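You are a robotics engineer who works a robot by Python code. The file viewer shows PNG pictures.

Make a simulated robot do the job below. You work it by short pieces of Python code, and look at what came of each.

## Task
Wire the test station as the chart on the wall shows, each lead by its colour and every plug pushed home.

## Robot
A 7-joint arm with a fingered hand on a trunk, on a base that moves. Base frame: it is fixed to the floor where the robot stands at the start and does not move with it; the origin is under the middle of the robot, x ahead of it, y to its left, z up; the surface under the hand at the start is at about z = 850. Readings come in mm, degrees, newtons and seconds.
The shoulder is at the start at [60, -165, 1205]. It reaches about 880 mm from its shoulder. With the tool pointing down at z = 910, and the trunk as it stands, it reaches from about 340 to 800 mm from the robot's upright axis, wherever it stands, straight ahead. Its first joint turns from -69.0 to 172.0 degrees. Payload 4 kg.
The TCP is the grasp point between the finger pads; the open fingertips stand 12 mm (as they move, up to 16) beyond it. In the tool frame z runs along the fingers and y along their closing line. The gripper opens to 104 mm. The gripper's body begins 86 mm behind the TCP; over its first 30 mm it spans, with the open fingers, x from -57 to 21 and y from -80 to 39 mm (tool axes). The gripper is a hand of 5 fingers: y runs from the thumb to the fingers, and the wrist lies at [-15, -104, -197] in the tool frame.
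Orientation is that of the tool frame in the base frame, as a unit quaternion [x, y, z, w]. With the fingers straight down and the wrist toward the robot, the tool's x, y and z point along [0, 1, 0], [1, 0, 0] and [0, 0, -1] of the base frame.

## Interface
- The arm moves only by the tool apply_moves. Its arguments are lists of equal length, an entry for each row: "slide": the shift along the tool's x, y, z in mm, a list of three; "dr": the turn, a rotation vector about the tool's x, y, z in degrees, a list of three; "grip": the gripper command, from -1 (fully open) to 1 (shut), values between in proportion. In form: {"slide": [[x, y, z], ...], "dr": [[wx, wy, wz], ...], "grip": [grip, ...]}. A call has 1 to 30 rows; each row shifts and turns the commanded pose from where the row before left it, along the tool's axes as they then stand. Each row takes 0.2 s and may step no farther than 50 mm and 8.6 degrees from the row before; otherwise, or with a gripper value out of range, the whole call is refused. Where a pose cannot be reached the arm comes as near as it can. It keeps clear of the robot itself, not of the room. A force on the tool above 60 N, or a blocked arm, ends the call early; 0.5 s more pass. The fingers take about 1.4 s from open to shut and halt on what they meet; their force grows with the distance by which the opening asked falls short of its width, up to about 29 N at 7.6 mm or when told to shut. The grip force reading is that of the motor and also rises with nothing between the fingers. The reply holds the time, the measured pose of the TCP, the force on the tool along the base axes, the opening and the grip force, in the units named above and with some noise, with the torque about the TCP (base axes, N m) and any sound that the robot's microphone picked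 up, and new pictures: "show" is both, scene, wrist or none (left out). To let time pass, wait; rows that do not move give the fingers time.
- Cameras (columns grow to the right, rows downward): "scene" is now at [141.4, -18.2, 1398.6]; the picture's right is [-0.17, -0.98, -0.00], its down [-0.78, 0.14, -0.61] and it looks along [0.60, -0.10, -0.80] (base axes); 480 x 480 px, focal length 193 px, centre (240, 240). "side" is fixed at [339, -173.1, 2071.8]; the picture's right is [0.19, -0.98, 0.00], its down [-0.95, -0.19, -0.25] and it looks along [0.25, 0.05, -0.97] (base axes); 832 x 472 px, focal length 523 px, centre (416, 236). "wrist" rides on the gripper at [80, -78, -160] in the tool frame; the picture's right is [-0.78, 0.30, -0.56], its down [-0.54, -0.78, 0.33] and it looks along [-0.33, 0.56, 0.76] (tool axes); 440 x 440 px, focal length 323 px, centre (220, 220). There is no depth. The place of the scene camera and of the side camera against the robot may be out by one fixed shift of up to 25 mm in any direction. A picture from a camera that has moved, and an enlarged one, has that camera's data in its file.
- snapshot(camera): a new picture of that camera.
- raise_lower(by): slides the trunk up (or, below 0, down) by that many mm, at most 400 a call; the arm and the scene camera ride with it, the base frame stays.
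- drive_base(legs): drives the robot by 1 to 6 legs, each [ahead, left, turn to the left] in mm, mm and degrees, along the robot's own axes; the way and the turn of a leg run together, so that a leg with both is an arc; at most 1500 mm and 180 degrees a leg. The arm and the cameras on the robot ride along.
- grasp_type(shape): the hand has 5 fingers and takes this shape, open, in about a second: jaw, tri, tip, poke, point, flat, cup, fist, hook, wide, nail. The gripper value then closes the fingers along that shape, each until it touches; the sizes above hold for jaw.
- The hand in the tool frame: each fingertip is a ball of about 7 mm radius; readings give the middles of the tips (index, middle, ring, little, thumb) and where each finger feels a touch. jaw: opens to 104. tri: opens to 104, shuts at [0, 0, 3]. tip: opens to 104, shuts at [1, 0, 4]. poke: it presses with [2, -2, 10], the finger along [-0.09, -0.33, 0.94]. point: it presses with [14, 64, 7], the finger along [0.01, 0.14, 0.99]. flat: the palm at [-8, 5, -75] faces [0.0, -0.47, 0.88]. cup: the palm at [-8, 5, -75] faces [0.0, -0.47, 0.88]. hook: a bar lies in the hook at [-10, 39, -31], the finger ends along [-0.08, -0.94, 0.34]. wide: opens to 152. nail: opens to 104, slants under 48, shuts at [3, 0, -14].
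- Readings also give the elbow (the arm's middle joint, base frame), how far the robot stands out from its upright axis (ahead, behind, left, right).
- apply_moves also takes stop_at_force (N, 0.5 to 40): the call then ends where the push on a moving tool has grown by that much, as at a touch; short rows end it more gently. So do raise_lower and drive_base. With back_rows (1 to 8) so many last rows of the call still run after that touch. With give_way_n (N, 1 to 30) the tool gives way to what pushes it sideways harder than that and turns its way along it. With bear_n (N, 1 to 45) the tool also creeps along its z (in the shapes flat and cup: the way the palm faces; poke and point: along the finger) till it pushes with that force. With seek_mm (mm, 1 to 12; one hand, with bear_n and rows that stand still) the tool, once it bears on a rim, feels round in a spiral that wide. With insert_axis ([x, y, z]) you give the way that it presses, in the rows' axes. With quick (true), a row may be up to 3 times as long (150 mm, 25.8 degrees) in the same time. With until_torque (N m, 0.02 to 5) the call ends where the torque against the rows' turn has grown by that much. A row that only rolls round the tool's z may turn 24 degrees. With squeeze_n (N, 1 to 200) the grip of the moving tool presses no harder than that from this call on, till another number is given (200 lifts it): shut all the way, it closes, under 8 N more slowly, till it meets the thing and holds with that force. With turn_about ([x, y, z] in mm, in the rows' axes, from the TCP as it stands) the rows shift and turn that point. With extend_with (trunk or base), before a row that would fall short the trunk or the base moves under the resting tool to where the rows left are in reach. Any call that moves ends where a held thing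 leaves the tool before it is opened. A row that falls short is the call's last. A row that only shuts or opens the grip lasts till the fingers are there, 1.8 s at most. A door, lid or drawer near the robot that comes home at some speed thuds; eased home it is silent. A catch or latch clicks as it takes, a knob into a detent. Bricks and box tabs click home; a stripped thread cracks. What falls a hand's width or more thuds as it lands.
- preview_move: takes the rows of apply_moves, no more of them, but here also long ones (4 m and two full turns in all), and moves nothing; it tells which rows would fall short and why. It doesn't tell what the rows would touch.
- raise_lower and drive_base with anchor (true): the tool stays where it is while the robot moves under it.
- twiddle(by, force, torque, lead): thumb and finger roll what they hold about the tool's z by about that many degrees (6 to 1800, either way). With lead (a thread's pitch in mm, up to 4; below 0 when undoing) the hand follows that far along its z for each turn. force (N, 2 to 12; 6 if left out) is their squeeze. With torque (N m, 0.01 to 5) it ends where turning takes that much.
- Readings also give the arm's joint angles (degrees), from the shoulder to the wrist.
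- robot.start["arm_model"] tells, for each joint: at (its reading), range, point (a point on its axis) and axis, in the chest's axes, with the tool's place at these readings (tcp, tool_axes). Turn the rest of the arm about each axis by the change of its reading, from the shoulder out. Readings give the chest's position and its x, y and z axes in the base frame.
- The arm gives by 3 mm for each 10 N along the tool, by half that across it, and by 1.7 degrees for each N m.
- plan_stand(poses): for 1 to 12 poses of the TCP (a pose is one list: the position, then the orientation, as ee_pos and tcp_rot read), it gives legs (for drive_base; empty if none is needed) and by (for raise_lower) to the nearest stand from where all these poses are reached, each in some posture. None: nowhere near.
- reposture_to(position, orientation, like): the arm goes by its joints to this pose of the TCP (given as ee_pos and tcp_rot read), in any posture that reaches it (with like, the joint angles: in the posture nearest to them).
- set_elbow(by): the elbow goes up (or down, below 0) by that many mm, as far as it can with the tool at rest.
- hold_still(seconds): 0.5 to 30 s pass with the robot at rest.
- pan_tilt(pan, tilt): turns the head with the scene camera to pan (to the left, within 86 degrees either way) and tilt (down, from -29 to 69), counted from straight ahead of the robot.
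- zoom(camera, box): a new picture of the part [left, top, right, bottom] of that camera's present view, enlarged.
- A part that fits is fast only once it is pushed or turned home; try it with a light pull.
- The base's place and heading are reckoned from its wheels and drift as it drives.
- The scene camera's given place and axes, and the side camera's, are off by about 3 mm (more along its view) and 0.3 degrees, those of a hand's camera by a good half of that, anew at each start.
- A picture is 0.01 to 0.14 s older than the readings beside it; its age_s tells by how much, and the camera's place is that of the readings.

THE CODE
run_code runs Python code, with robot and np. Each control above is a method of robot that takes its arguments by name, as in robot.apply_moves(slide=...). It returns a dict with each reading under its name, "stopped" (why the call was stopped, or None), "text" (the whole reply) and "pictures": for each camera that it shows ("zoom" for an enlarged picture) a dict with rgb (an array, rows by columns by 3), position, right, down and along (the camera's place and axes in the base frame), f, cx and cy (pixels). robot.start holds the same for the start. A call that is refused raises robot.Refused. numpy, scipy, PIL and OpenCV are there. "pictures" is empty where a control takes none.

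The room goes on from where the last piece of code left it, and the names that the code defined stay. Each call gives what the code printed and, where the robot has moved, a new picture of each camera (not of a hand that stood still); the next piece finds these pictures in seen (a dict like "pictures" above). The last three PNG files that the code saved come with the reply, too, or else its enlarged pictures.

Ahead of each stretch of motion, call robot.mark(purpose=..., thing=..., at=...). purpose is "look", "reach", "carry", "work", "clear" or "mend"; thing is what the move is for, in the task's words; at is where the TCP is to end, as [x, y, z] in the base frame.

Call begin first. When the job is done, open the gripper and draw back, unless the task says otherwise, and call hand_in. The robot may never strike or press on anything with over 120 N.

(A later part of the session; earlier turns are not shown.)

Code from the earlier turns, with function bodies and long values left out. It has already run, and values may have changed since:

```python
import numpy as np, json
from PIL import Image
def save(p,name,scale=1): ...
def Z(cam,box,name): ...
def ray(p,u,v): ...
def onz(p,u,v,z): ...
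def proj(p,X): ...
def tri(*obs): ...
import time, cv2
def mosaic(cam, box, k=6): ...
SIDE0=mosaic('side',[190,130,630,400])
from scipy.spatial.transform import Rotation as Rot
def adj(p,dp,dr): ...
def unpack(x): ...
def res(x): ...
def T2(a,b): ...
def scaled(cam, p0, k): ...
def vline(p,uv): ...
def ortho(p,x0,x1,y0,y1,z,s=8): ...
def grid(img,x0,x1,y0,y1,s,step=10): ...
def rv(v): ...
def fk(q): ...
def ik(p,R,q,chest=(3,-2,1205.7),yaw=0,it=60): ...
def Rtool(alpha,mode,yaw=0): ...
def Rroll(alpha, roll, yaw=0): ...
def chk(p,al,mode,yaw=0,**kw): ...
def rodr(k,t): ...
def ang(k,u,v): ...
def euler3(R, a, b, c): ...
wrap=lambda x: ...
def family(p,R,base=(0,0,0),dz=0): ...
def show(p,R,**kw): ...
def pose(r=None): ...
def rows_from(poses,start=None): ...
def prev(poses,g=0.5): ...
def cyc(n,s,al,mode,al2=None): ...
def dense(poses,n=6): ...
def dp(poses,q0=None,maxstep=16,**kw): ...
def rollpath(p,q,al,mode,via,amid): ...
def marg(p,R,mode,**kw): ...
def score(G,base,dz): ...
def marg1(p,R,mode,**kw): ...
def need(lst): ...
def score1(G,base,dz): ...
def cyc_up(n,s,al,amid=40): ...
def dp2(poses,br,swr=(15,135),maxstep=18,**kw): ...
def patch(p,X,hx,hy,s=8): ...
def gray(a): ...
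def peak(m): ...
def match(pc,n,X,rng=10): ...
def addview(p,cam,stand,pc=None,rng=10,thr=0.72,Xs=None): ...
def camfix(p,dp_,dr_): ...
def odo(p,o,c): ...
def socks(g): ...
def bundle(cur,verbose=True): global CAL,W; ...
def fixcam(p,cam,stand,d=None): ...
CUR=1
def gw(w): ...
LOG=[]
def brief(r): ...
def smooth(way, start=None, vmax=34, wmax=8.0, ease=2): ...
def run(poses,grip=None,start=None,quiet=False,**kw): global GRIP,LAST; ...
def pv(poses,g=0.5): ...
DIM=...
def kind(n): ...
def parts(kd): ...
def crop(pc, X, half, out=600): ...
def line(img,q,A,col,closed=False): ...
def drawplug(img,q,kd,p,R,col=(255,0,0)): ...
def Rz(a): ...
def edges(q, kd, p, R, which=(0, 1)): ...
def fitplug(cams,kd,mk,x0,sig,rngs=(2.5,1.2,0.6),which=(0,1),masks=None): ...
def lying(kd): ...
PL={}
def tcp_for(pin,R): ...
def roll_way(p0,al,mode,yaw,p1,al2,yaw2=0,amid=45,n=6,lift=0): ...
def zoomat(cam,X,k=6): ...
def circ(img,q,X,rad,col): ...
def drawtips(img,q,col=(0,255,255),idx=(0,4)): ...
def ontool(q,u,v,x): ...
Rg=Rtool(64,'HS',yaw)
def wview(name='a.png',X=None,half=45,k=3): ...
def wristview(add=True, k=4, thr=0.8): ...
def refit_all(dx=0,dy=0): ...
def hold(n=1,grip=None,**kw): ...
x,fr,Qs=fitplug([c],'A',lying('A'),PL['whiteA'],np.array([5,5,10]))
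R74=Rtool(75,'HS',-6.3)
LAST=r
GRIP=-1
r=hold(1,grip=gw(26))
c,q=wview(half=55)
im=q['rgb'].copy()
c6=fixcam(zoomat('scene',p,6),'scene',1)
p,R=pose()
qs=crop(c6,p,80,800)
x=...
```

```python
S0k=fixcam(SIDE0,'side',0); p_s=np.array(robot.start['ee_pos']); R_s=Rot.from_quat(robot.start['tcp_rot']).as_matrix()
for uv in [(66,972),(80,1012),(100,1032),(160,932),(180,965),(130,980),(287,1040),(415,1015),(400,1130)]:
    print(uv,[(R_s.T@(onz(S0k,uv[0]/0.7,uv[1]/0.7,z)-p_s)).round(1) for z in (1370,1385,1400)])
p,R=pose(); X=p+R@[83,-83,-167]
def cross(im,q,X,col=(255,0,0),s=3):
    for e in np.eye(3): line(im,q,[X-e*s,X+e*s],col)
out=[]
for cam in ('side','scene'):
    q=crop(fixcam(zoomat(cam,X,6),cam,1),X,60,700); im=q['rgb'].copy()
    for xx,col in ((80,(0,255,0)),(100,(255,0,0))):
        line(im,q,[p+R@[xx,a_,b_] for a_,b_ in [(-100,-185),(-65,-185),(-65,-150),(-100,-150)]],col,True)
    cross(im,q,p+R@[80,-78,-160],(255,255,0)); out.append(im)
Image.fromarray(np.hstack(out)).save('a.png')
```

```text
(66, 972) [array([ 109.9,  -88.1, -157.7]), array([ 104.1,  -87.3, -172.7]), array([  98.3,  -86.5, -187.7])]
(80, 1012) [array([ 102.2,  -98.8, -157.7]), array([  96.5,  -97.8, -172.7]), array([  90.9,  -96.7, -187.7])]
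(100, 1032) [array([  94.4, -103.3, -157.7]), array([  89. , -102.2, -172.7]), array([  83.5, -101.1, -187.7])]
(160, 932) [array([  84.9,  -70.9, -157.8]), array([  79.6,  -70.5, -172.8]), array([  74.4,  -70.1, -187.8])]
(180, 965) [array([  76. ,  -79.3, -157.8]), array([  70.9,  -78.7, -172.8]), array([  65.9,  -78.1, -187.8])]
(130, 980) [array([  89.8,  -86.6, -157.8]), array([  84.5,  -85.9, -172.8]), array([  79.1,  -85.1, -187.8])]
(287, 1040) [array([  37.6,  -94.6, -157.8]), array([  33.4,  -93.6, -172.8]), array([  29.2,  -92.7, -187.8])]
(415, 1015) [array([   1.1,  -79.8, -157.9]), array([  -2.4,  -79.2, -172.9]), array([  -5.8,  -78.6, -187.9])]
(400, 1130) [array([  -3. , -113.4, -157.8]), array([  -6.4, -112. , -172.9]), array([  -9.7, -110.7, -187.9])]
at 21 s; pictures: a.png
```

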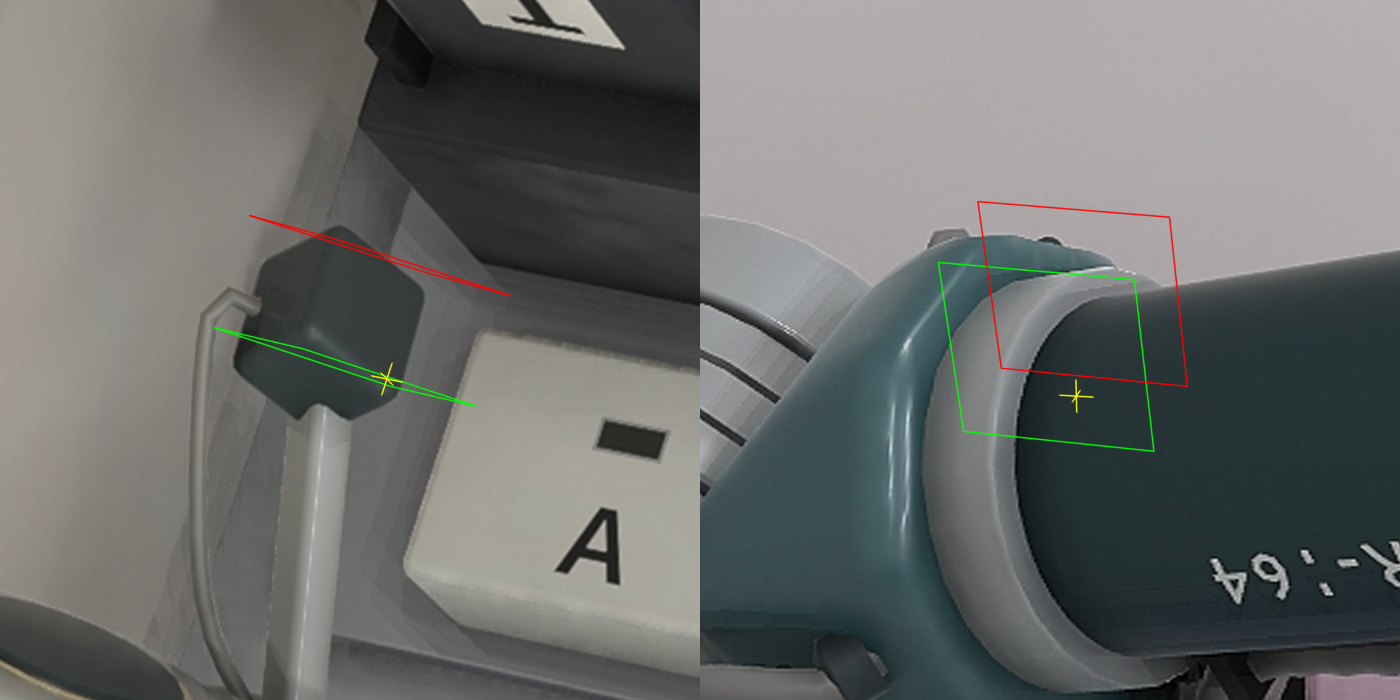

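```python
PIN=np.array([2.1,-0.3,-13.8])
x,fr,Qs=fitplug([c],'A',lying('A'),[568.9,225.5,-6.5],np.array([5,5,10])); print(x,fr); PL['whiteA']=x
Rg=Rtool(72,'HS',x[2]); pg=tcp_for([x[0],x[1],850.2+10],Rg); print(pg)
robot.mark(purpose='reach',thing='white lead, large plug',at=pg.round().tolist())
r=run(smooth([(pg+[0,0,5],Rg)],vmax=14),quiet=True)
r=run([(pg+[0,0,z],Rg) for z in np.arange(4,-4,-1.0)],stop_at_force=2.5)
p,R=pose(); print('tip z',[(p+R@np.array(LAST['fingertips'][i])).round(1) for i in (0,4)])
c,q=wview(); im=q['rgb'].copy(); drawtips(im,q); drawplug(im,q,'A',*lying('A')(PL['whiteA'])); Image.fromarray(im).save('a.png')
```

```text
[569.51 226.6   -5.48] 0.8608695652173913
[571.73 226.08 846.43]
t 23.8 p [572.7, 224.9, 843.4] F [0.2, 0.3, -0.1] T [0.0, 0.0, -0.01] w 26.0 ff 0.0 q [103, 11, -123, 68, -90, 101, -7] el [378, 61, 1139]
   > joints allow a turn about the tool's z of: [180.0, -150.0]
   tips [2.6, 19.8, -13.8] [1.6, -21.2, -14.1]
   err [ 0.97 -1.18 -0.03] [ 0.12 -0.21  0.28]
tip z [array([569.1, 205.3, 857.3]), array([571.7, 246.2, 857.3])]
at 24 s; pictures: scene, wrist, side, a.png
```

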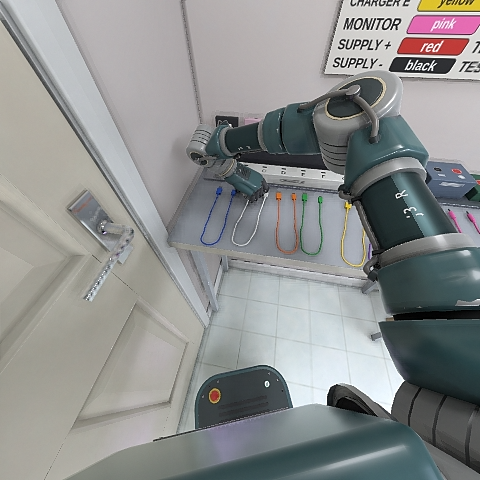

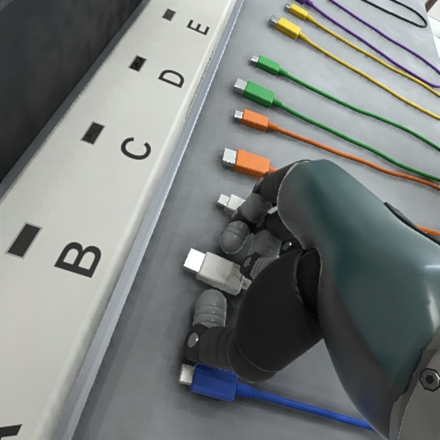

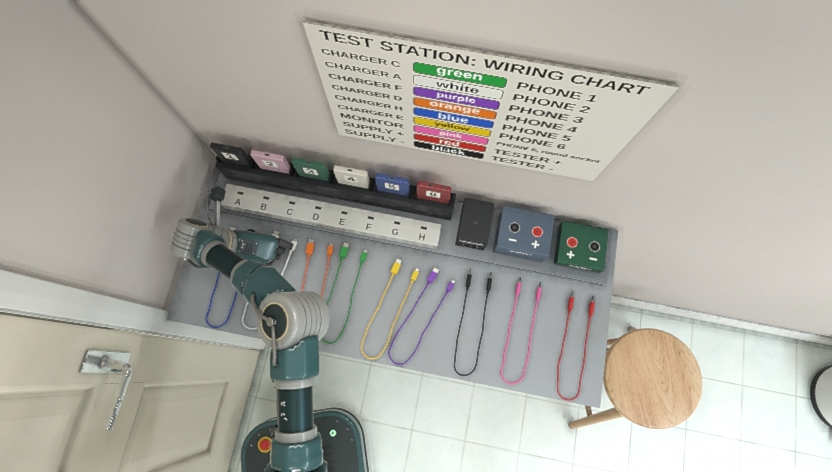

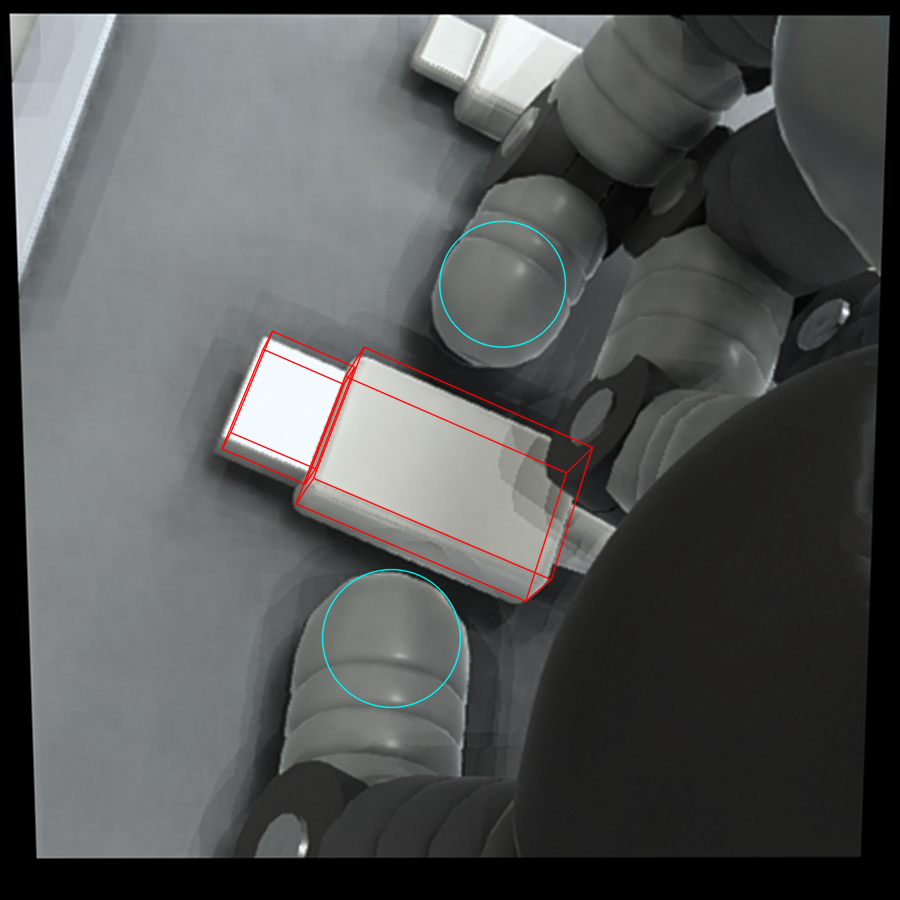

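```python
p,R=pose()
r=run([(p+[0.3,0.8,-z],Rg) for z in np.arange(0.8,5,0.8)],stop_at_force=2.5)
p,R=pose(); print('tip z',[(p+R@np.array(LAST['fingertips'][i])).round(1) for i in (0,4)])
c,q=wview(); im=q['rgb'].copy(); drawtips(im,q); drawplug(im,q,'A',*lying('A')(PL['whiteA'])); Image.fromarray(im).save('a.png')
```

```text
t 25.0 p [572.8, 225.2, 843.1] F [-0.5, -0.6, 1.0] T [-0.01, -0.01, 0.0] w 26.5 ff 0.1 q [103, 10, -122, 67, -90, 101, -8] el [376, 63, 1138]
   > touch: [-, -, -, -, [-1.7, -22.9, -7.1]]
   > joints allow a turn about the tool's z of: [180.0, -150.0]
   > stopped in row 4: the force on the tool changed by as much as was asked; the commanded pose now lies on the row's line, as far along as the tool got
   tips [2.6, 19.8, -13.8] [1.6, -21.2, -14.1]
   err [-0.2 -0.5  4.5] [-0.17  0.16  0.  ]
tip z [array([569.2, 205.7, 857.1]), array([572. , 246.6, 856.9])]
at 25 s; pictures: scene, wrist, side, a.png
```

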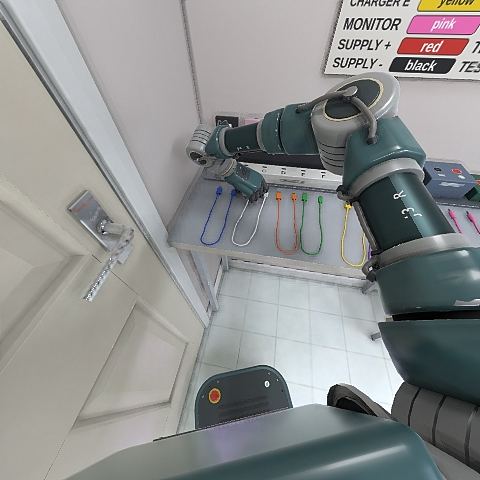

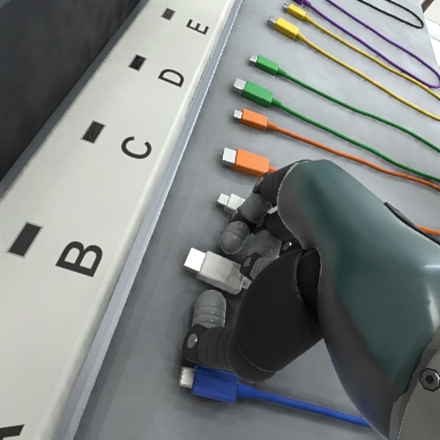

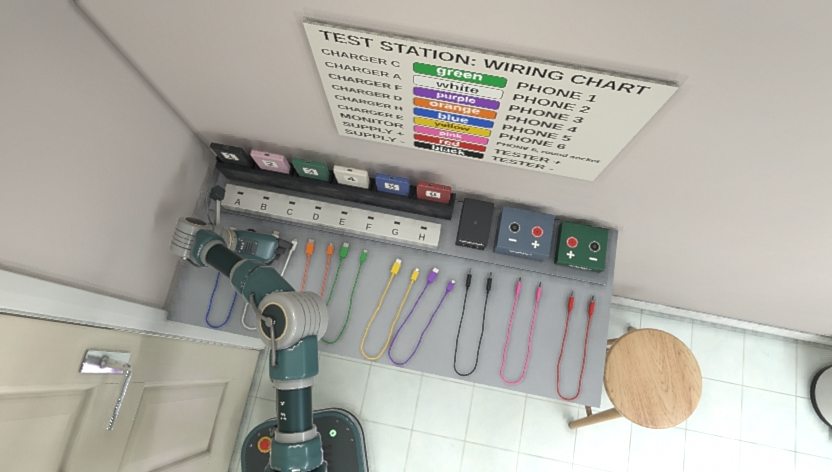

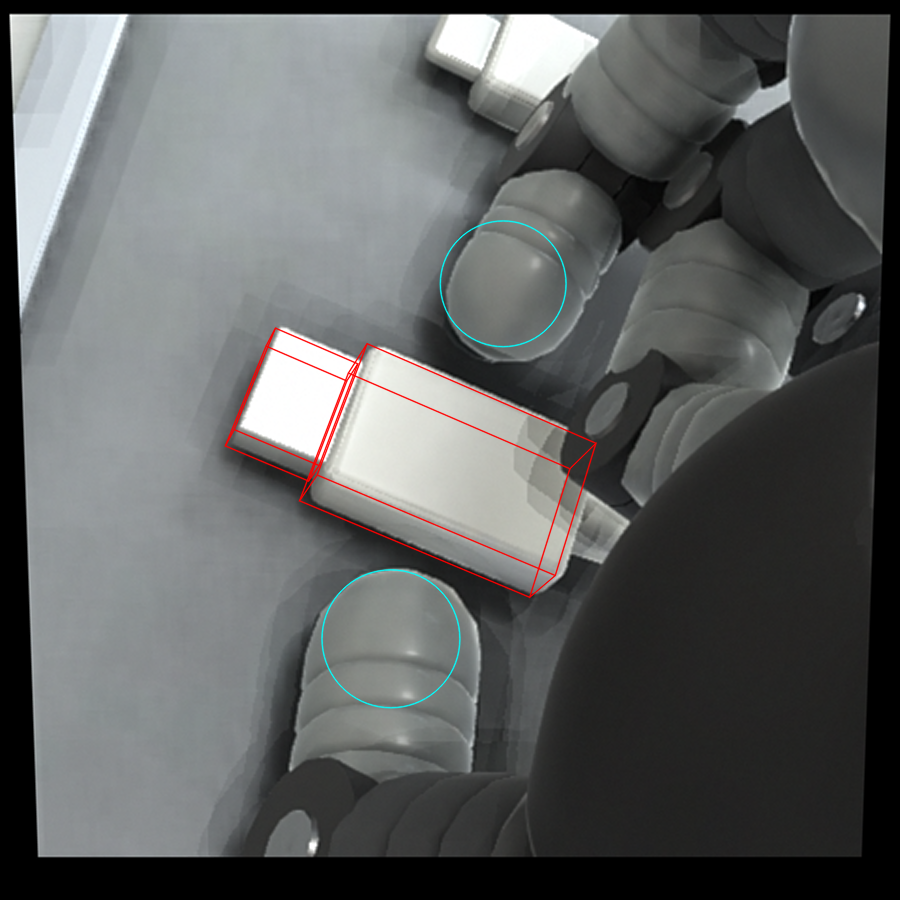

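```python
def still(n=1,grip=None,quiet=False,**kw):
    global LAST,GRIP
    if grip is not None: GRIP=float(grip)
    r=robot.apply_moves(slide=[[0,0,0]]*n,dr=[[0,0,0]]*n,grip=[GRIP]*n,**kw); LAST=r; LOG.append(r)
    if not quiet: brief(r)
    return r
p,R=pose(); r=run([(p+[0,0,-0.6],R)],quiet=True)
r=still(1,grip=1,squeeze_n=18)
r=still(2)
c,q=wview(); im=q['rgb'].copy(); drawtips(im,q); Image.fromarray(im).save('a.png')
x,fr,Qs=fitplug([c],'A',lying('A'),PL['whiteA'],np.array([5,5,10])); print(x,fr)
```

```text
t 26.6 p [572.9, 226.7, 842.5] F [-1.2, -0.1, 2.2] T [0.0, 0.03, 0.02] w 12.4 ff 17.9 q [102, 10, -122, 67, -90, 101, -8] el [380, 65, 1139]
   > mean force: [-0.21, 0.01, 2.36]
   > touch: [[0.6, 8.6, -10.0], -, -, -, [1.0, -9.5, -11.8]]
   > joints allow a turn about the tool's z of: [180.0, -150.0]
   tips [3.5, 12.7, -14.0] [2.5, -15.7, -16.0]
t 27.5 p [573.1, 226.8, 842.8] F [0.9, -0.3, 2.1] T [0.01, 0.03, -0.01] w 11.0 ff 18.1 q [102, 10, -123, 67, -90, 101, -8] el [380, 65, 1139]
   > mean force: [0.06, 0.22, 2.6]
   > touch: [[0.5, 7.0, -8.8], -, -, -, [1.1, -8.6, -11.1]]
   > joints allow a turn about the tool's z of: [180.0, -150.0]
   tips [4.8, 12.1, -13.0] [3.9, -14.2, -15.1]
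[570.95 227.74  -2.22] 0.7913043478260869
at 28 s; pictures: scene, wrist, side, a.png
```

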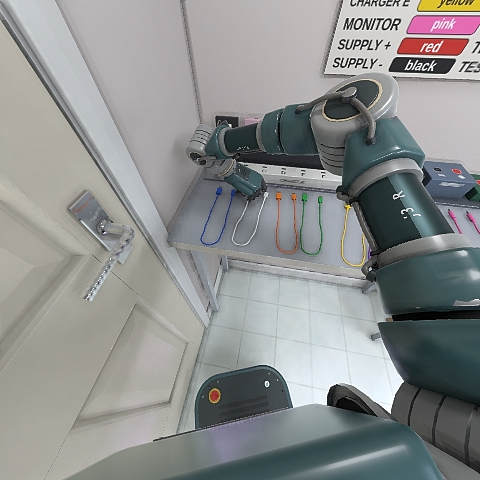

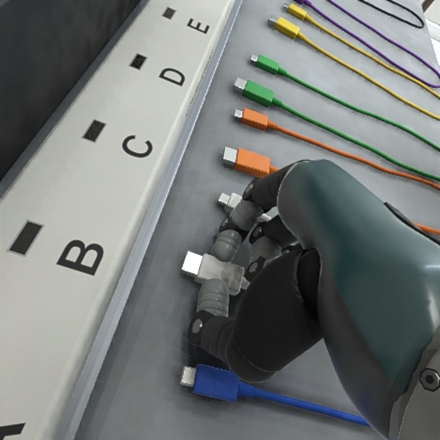

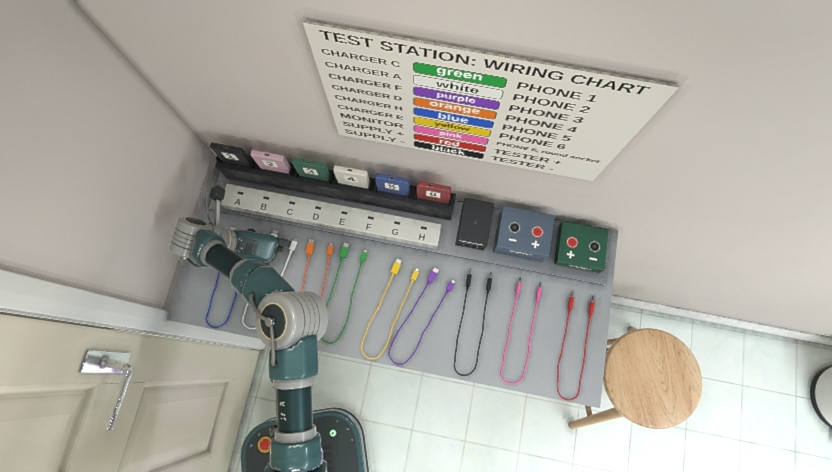

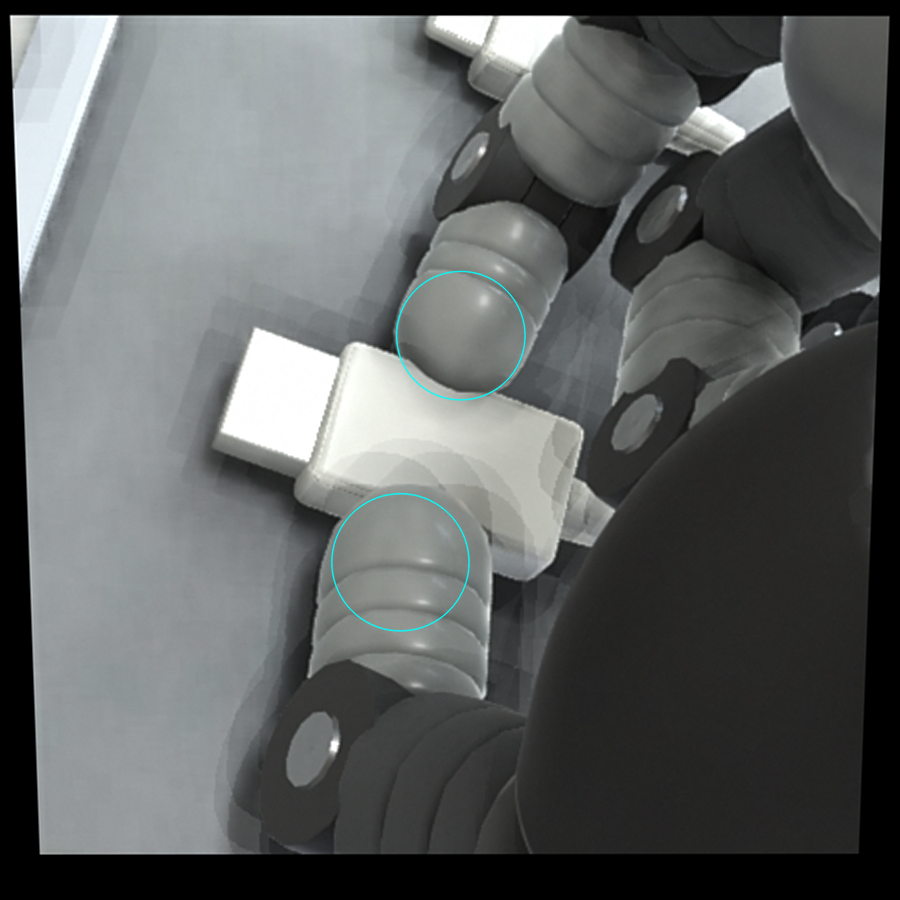

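```python
def camtool_est():
    P_=[];Q_=[]
    for r_,pp in CT_S:
        p,R=pose(r_); P_.append(R.T@(np.array(pp['position'])-p)); Q_.append(R.T@np.c_[pp['right'],pp['down'],pp['along']])
    return np.array(P_),Rot.from_matrix(np.array(Q_))
CT_S=[(robot.start,robot.start['pictures']['wrist']),(LAST,robot.snapshot(camera='wrist')['pictures']['wrist'])]
P_,Q_=camtool_est(); print(P_,np.degrees((Q_[0].inv()*Q_[1]).as_rotvec()))
A_=Q_.mean().as_matrix(); CT=dict(position=P_.mean(0),right=A_[:,0],down=A_[:,1],along=A_[:,2])
def handcam(X=(2,0,-10),k=3.6):
    # wrist picture with the camera's fixed place in the TOOL frame
    c=camfix(dict(CT,f=323.4,cx=220,cy=220),CAL['wrist'][:3],CAL['wrist'][3:]); u,v=proj(c,np.array(X,float)); t=440/k
    l=float(np.clip(u-t/2,0,440-t)); tp=float(np.clip(v-t/2,0,440-t))
    z=robot.zoom(camera='wrist',box=[l,tp,l+t,tp+t])['pictures']['zoom']
    c.update(rgb=z['rgb'],f=z['f'],cx=z['cx'],cy=z['cy']); return c
def tipmask(q,uv,X):
    ok=np.ones(len(uv),bool); T=np.array(LAST['fingertips'])
    for i,dv in ((0,[0,1,-0.2]),(4,[0,-1,-0.2])):
        for s in (0,6,12,18):
            c=T[i]+s*np.array(dv); ok&=np.linalg.norm(uv-proj(q,c),axis=1)>q['f']*8.3/np.linalg.norm(c-q['position'])
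    return ok
def inhand(kd,p0,R0,sig=(2,2,2,8,8,8),name=None,rngs=(2.0,1.0,0.6)):
    c=handcam(p0+R0[:,0]*3); mk=lambda x:(p0+R0@x[:3],R0@rv(np.radians(x[3:])))
    x,fr,Qs=fitplug([c],kd,mk,np.zeros(6),np.array(sig,float),masks=tipmask,rngs=rngs); p,R=mk(x)
    q=crop(c,p0+R0[:,0]*3,30,800); im=q['rgb'].copy(); drawplug(im,q,kd,p,R)
    if name: Image.fromarray(im).save(name)
    print('in hand: change',x,'fit',round(fr,2)); return p,R,im
p,R=pose(); pw,Rw=lying('A')(x); H0=(R.T@(pw-p),R.T@Rw)
hp,hR,im0=inhand('A',*H0,sig=(2,2,0.3,3,1,8)); H1=(hp,hR); print(hp,hR)
robot.mark(purpose='carry',thing='white lead, large plug, to charger A',at=[657,320,908])
r=run([(p+[0,0,z],R) for z in (4,11,19,28,38,46)])
hp,hR,im1=inhand('A',*H1); Image.fromarray(np.hstack([im0,im1])).save('a.png')
p,R=pose(); out=[]
for cam in ('side','scene'):
    q=crop(fixcam(zoomat(cam,p+R@hp,6),cam,1),p+R@hp,55,700); im=q['rgb'].copy(); drawplug(im,q,'A',p+R@hp,R@hR); out.append(im)
Image.fromarray(np.hstack(out)).save('b.png')
```

```text
[[  79.73  -76.83 -160.78]
 [  80.35  -77.66 -161.49]] [-0.08 -0.12  0.01]
in hand: change [-0.26 -0.34  0.24  0.28  1.46 -0.62] fit 0.85
[  1.06  -0.34 -11.35] [[ 0.94 -0.04  0.33]
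 [-0.05 -1.    0.01]
 [ 0.33 -0.02 -0.94]]
t 29.3 p [571.3, 227.7, 888.7] F [0.7, -0.3, 0.0] T [-0.01, 0.0, 0.02] w 9.9 ff 7.6 q [107, 11, -121, 68, -88, 105, -9] el [373, 59, 1159]
   > touch: [[1.4, 7.0, -11.8], -, -, -, [1.1, -9.6, -11.5]]
   > joints allow a turn about the tool's z of: [180.0, -150.0]
   tips [2.7, 11.4, -13.1] [3.9, -14.2, -15.1]
   err [-1.8  0.9 -0.1] [0. 0. 0.]
in hand: change [-0.12  0.36 -0.16  8.28  1.   -5.11] fit 0.96
at 29 s; pictures: scene, wrist, side, a.png, b.png
```

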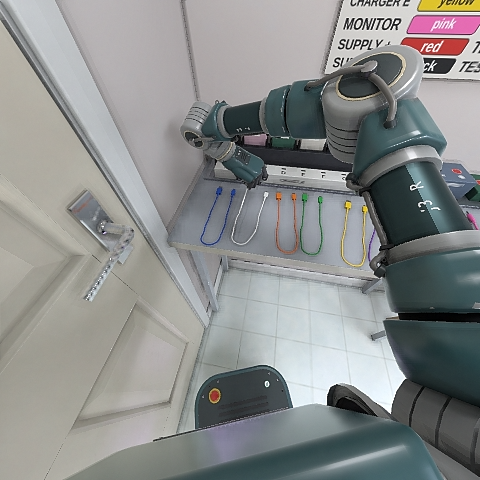

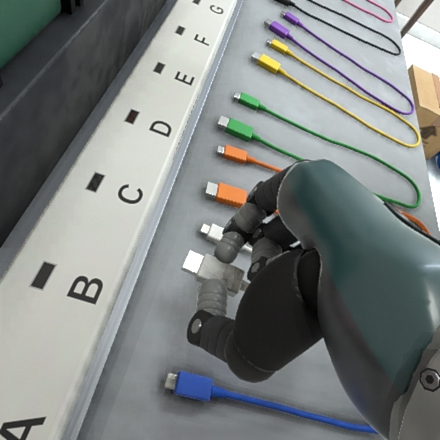

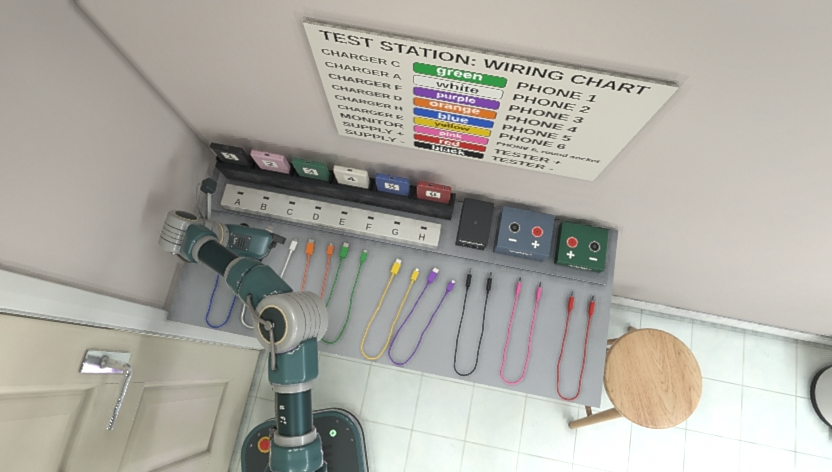

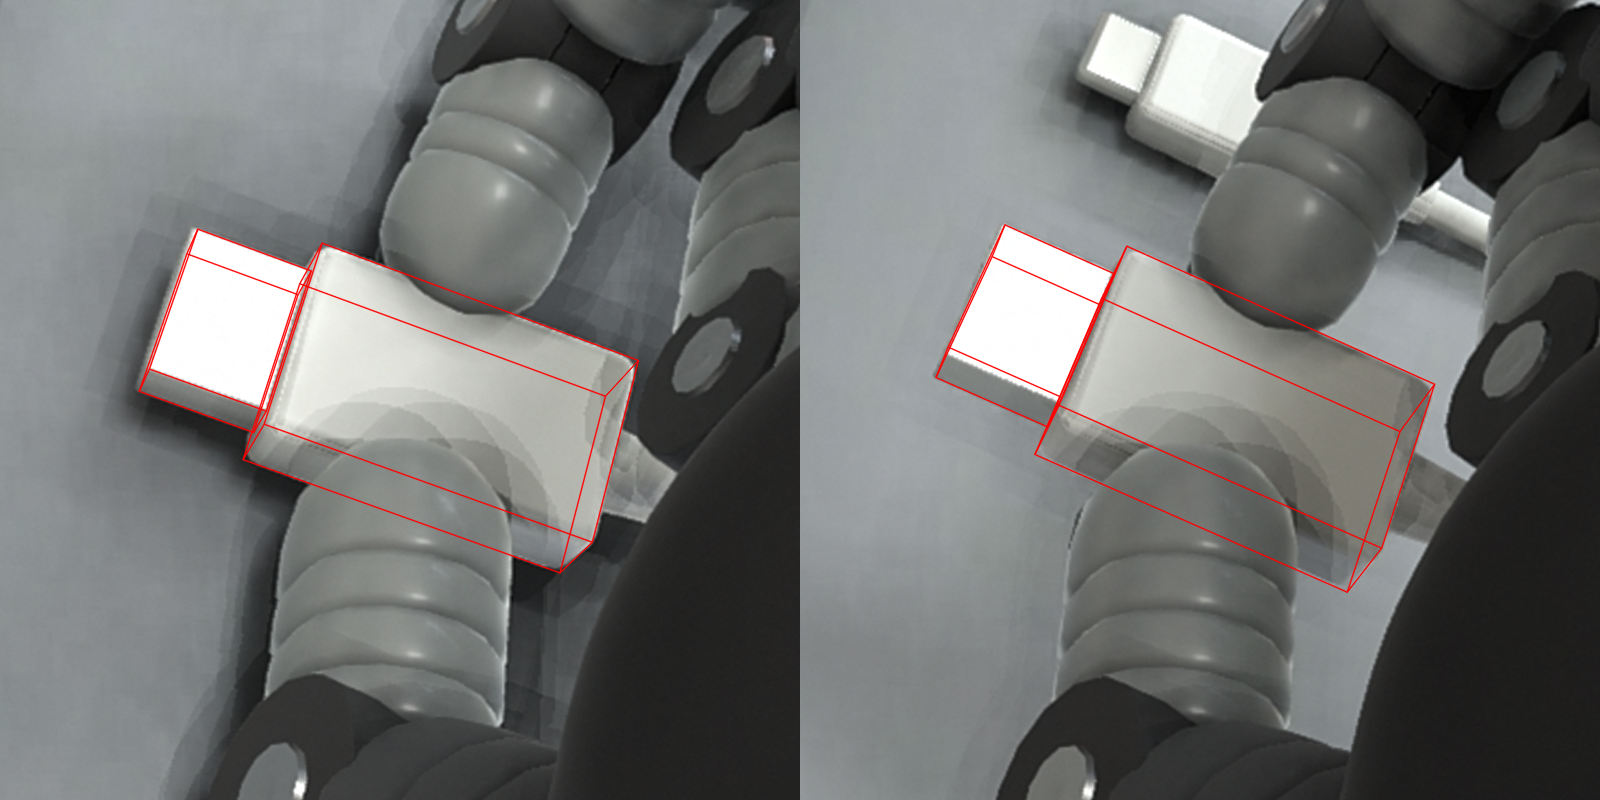

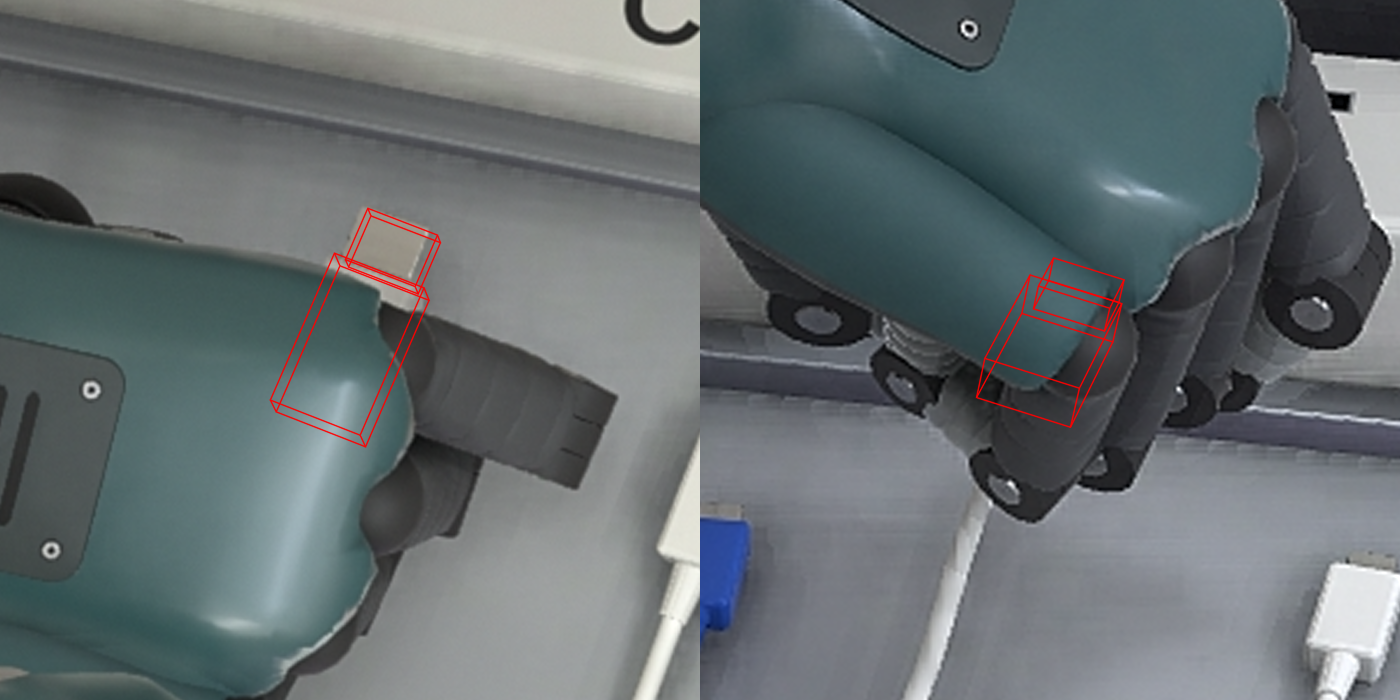

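```python
H=(hp,hR)
def handspheres():
    S=[]
    def seg(a,b,r0,r1,n=3):
        for f in np.linspace(0,1,n): S.append((np.array(a,float)*(1-f)+np.array(b,float)*f,r0+(r1-r0)*f))
    seg((3,13,-13),(3,31,-16),7,8); seg((3,31,-16),(3,44,-38),8,9.5); seg((3,44,-38),(4,22,-75),9.5,10)
    seg((3,-14,-14),(2,-39,-18),7.5,9.5); seg((2,-39,-18),(4,-42,-50),9.5,12); seg((4,-42,-50),(6,-32,-90),14,20)
    seg((-9,3,-30),(-12,32,-28),8,9.5); seg((-26,0,-38),(-31,23,-34),8,9.5); seg((-40,-5,-52),(-47,12,-46),8,9.5)
    seg((-12,32,-28),(-13,28,-72),9.5,10); seg((-31,23,-34),(-31,22,-76),9.5,10); seg((-47,12,-46),(-48,14,-80),9.5,10)
    for xx in (0,-20,-40): seg((xx,15,-82),(xx*0.7-4,-25,-115),18,22)
    seg((-15,-35,-110),(-15,-72,-153),30,38); S.append((np.array([-15,-104,-197.]),58))
    S.append((np.array([86,-88,-174.]),18)); seg((20,-88,-174),(70,-88,-174),7,7,4)
    return np.array([s[0] for s in S]),np.array([s[1] for s in S])
HSP,HSR=handspheres()
def boxes():
    a=W['A'];p1=W['P1']
    B={'table':([338,-580,800],[756,420,850.2]),'wall':([753,-2000,0],[900,900,2500]),'left':([-500,422,0],[900,600,2500]),
       'charger':([a[0]-38,W['H'][1]-39,850],[a[0]+17,a[1]+39,a[2]]),'rack':([p1[0]-22,-188,850],[753,381,936]),
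       'phones':([p1[0]-6,-170,900],[p1[0]+6,370,p1[2]]),'mon':([638,-271,850],[740,-200,W['MON'][2]]),
       'sup':([639,-411,850],[740,-289,W['S-'][2]]),'tes':([639,-546,850],[740,-436,W['T+'][2]]),'board':([614,-562,850],[750,400,855.5])}
    return {k_:(np.array(u,float),np.array(v,float)) for k_,(u,v) in B.items()}
def clearance(poses):
    out={}
    for i,(p,R) in enumerate(poses):
        C=HSP@R.T+p
        for k_,(lo,hi) in boxes().items():
            d=np.linalg.norm(np.maximum(0,np.maximum(lo-C,C-hi)),axis=1)-HSR; j=d.argmin()
            if k_ not in out or d[j]<out[k_][0]: out[k_]=(round(float(d[j]),1),i,HSP[j].round().astype(int).tolist())
    return {k_:v for k_,v in out.items() if v[0]<25}
def plugR(mode,yaw=0):  # plug frame when tip down; mode = hand at the socket
    return Rz(yaw)@(np.array([[0,0,-1],[0,-1,0],[-1,0,0.]]))
def tool_at(sock,kd,H,gap,Rp=None):
    # tool pose with the plug's tip 'gap' above the socket's mouth
    Rp=plugR('') if Rp is None else Rp; d=DIM[kd]; c=np.array(sock)+[0,0,gap+d['l']+d['L']/2]
    R=Rp@H[1].T; return c-R@H[0],R
def angles(R):
    z=R[:,2]; al=np.degrees(np.arcsin(-z[2])); yaw=np.degrees(np.arctan2(z[1],z[0])); M=Rroll(al,0,yaw).T@R
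    return al,np.degrees(np.arctan2(M[1,0],M[0,0])),yaw
def turnway(start,end,sgn,n=6,amid=45,bulge=(0,0,0),f0=0):
    # roll through palm-up; sgn +1: HS->TD, -1: TD->HS ; the pinch point runs straight plus a bulge
    (p0,R0),(p1,R1)=start,end
    def ang3(R,ref):
        y=R[:,1]*ref; yaw=np.degrees(np.arctan2(-y[0],y[1])); M=Rz(-yaw)@R; al=np.degrees(np.arctan2(-M[2,2],M[0,2])); return al,yaw
    a0,y0=ang3(R0,-sgn); a1,y1=ang3(R1,sgn); r0=90*sgn; r1=270*sgn
    E0=Rot.from_matrix(Rroll(a0,r0,y0).T@R0).as_rotvec(); E1=Rot.from_matrix(Rroll(a1,r1,y1).T@R1).as_rotvec()
    c0=p0+R0@PIN; c1=p1+R1@PIN; L=[]
    for f in np.linspace(0,1,n+1)[1:]:
        s=np.sin(np.pi*f); R=Rroll(a0+(a1-a0)*f+(amid-(a0+a1)/2)*s,r0+(r1-r0)*f,y0+(y1-y0)*f)@rv(E0*(1-f)+E1*f)
        L.append((c0*(1-f)+c1*f+np.array(bulge)*s-R@PIN,R))
    return L
tgt=tool_at(W['A'],'A',H,12); home=tool_at(W['A'],'A',H,-9); print(angles(tgt[1]),clearance([home]))
way=turnway(pose(),(tgt[0]+[-10,0,18],tgt[1]),+1,bulge=(-25,-35,22))+[tgt]
path=smooth(way); print(len(path),clearance(path)); print(pv(path+[home],1))
```

```text
(np.float64(20.69394196949802), np.float64(-92.53472912340868), np.float64(7.767070839292341)) {'table': (21.0, 0, [86, -88, -174]), 'charger': (3.2, 0, [3, 31, -16])}
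25 {'charger': (24.2, 24, [3, 31, -16])}
every row is in reach
at 29 s; pictures: scene, wrist, side
```

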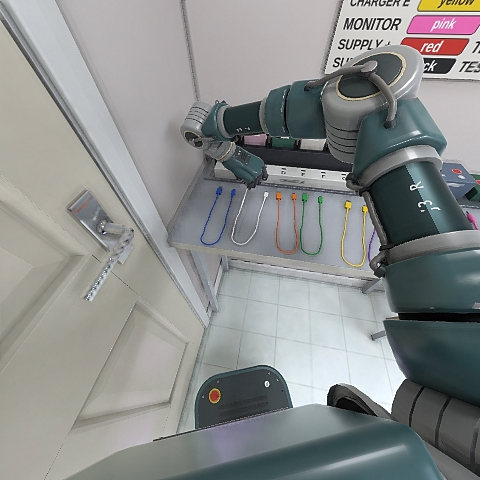

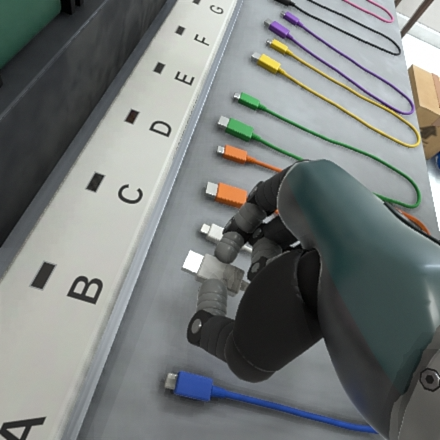

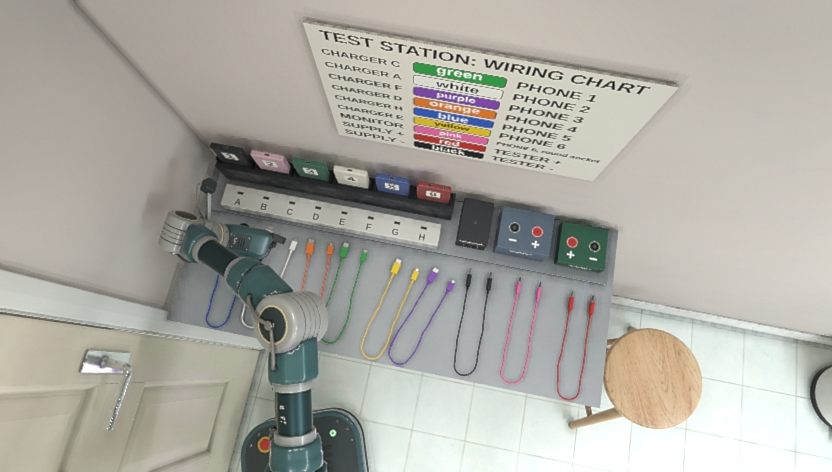

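```python
r=run(path[:17])
if not r['stopped'] and r['elbow'][2]>1010:
    r=run(path[17:],start=path[16])
def worldviews(X,kd=None,pw=None,Rw=None,half=45,name='b.png',sock=None,cams=('side','scene','wrist')):
    out=[];cs={}
    for cam in cams:
        c=fixcam(zoomat(cam,X,6 if cam!='wrist' else 3),cam,CUR); cs[cam]=c; q=crop(c,X,half,600); im=q['rgb'].copy()
        if kd: drawplug(im,q,kd,pw,Rw)
        if sock: drawsock(im,q,sock)
        out.append(im)
    Image.fromarray(np.hstack(out)).save(name); return cs
def drawsock(im,q,n,col=(0,255,0)):
    if len(n)==1 or n[0]=='P':
        a_,b_=(2.85,6.7) if len(n)==1 else (1.85,4.9); pts=[[a_,b_,0],[a_,-b_,0],[-a_,-b_,0],[-a_,b_,0]]
    else: t=np.linspace(0,2*np.pi,17); pts=np.c_[np.cos(t),np.sin(t),0*t]*2.4
    line(im,q,W[n]+np.array(pts),col,True)
hp,hR,im1=inhand('A',*H,name='a.png')
p,R=pose(); cs=worldviews(W['A']+[0,0,12],'A',p+R@hp,R@hR,sock='A')
```

```text
t 33.1 p [617.6, 270.2, 944.6] F [0.3, 0.4, -0.6] T [-0.02, 0.0, 0.01] w 10.6 ff 8.3 q [108, 35, -106, 87, -91, 55, 97] el [374, -84, 1155]
   > touch: [[1.1, 7.7, -9.7], -, -, -, [2.2, -8.8, -12.3]]
   > joints allow a turn about the tool's z of: [60.0, -210.0]
   tips [3.9, 11.8, -12.7] [1.8, -14.5, -14.8]
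   err [ 1.35 -0.62  0.54] [0.13 0.1  0.02]
t 35.1 p [668.8, 322.4, 924.9] F [0.7, -0.6, -0.4] T [0.0, 0.01, -0.04] w 9.9 ff 7.8 q [77, 38, -81, 89, -150, 29, 154] el [375, -98, 1015]
   > touch: [[0.9, 6.9, -9.8], -, -, -, [2.2, -8.8, -12.8]]
   > joints allow a turn about the tool's z of: [10.0, -240.0]
   tips [2.7, 12.2, -13.0] [1.8, -14.5, -14.8]
   err [ 0.91 -0.43 -0.5 ] [0.17 0.16 0.14]
in hand: change [-0.06  1.35  1.13 -1.74  2.12  2.03] fit 0.97
at 35 s; pictures: scene, wrist, side, a.png, b.png
```

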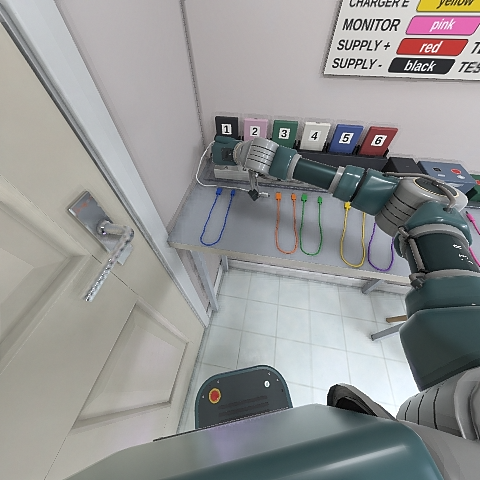

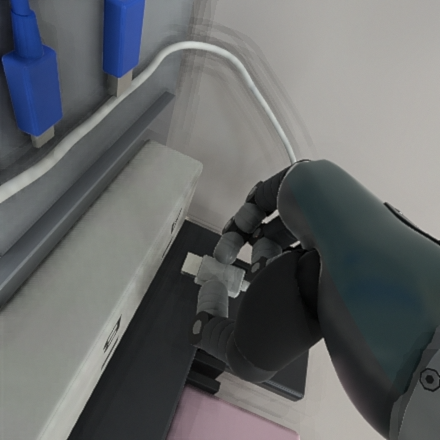

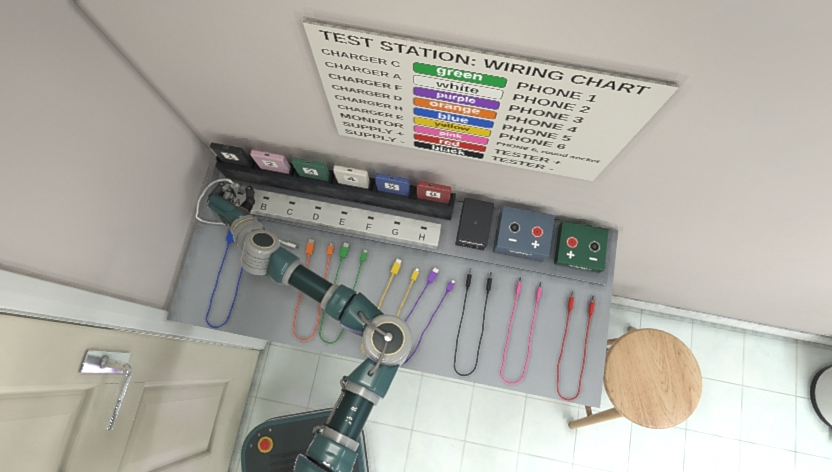

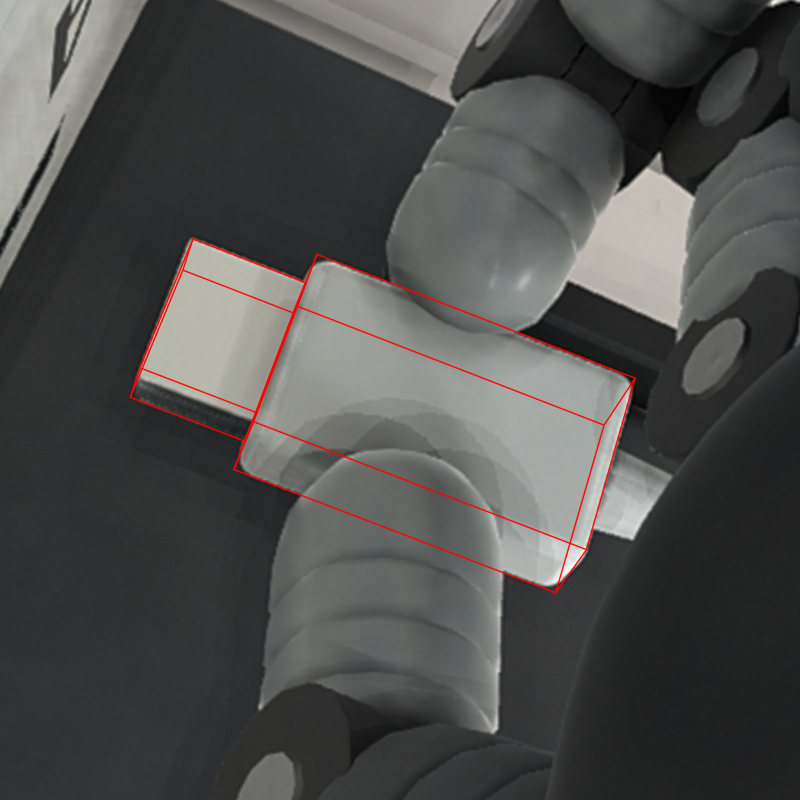

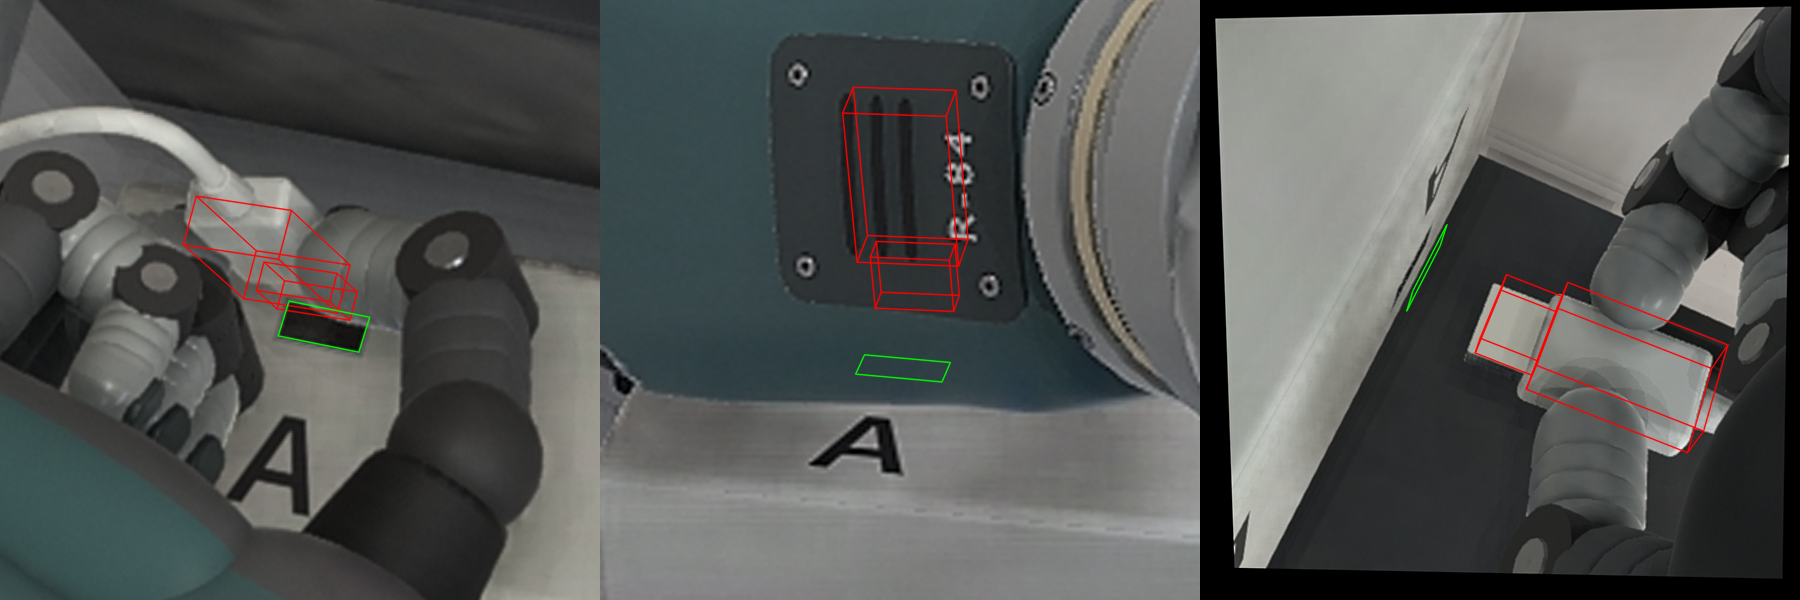

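```python
CT_S.append((LAST,robot.snapshot(camera='wrist')['pictures']['wrist']))
P_,Q_=camtool_est(); print(P_,np.degrees((Q_[0].inv()*Q_).as_rotvec()))
def avgzoom(cam,X,k=6,n=3):
    zs=[zoomat(cam,X,k) for i in range(n)]; z=dict(zs[0]); z['rgb']=np.mean([q['rgb'] for q in zs],0).astype(np.uint8); return z
ct=fixcam(avgzoom('side',W['A']+[0,0,25]),'side',1); q=crop(ct,W['A']+[0,0,28],25,900); im=cv2.convertScaleAbs(q['rgb'],alpha=1.6); im2=im.copy(); drawplug(im2,q,'A',p+R@hp,R@hR); drawsock(im2,q,'A')
Image.fromarray(np.hstack([im,im2])).save('a.png'); QT=q
z=avgzoom('wrist',W['A']+[0,0,3],5); save(z,'b.png',2); ZW=z
Z('side',[185,165,324,244+0],'c.png')
```

```text
[[  79.73  -76.83 -160.78]
 [  80.35  -77.66 -161.49]
 [  80.37  -77.43 -158.96]] [[ 0.    0.    0.  ]
 [-0.08 -0.12  0.01]
 [-0.27 -0.19 -0.09]]
at 35 s; pictures: a.png, b.png, c.png
```

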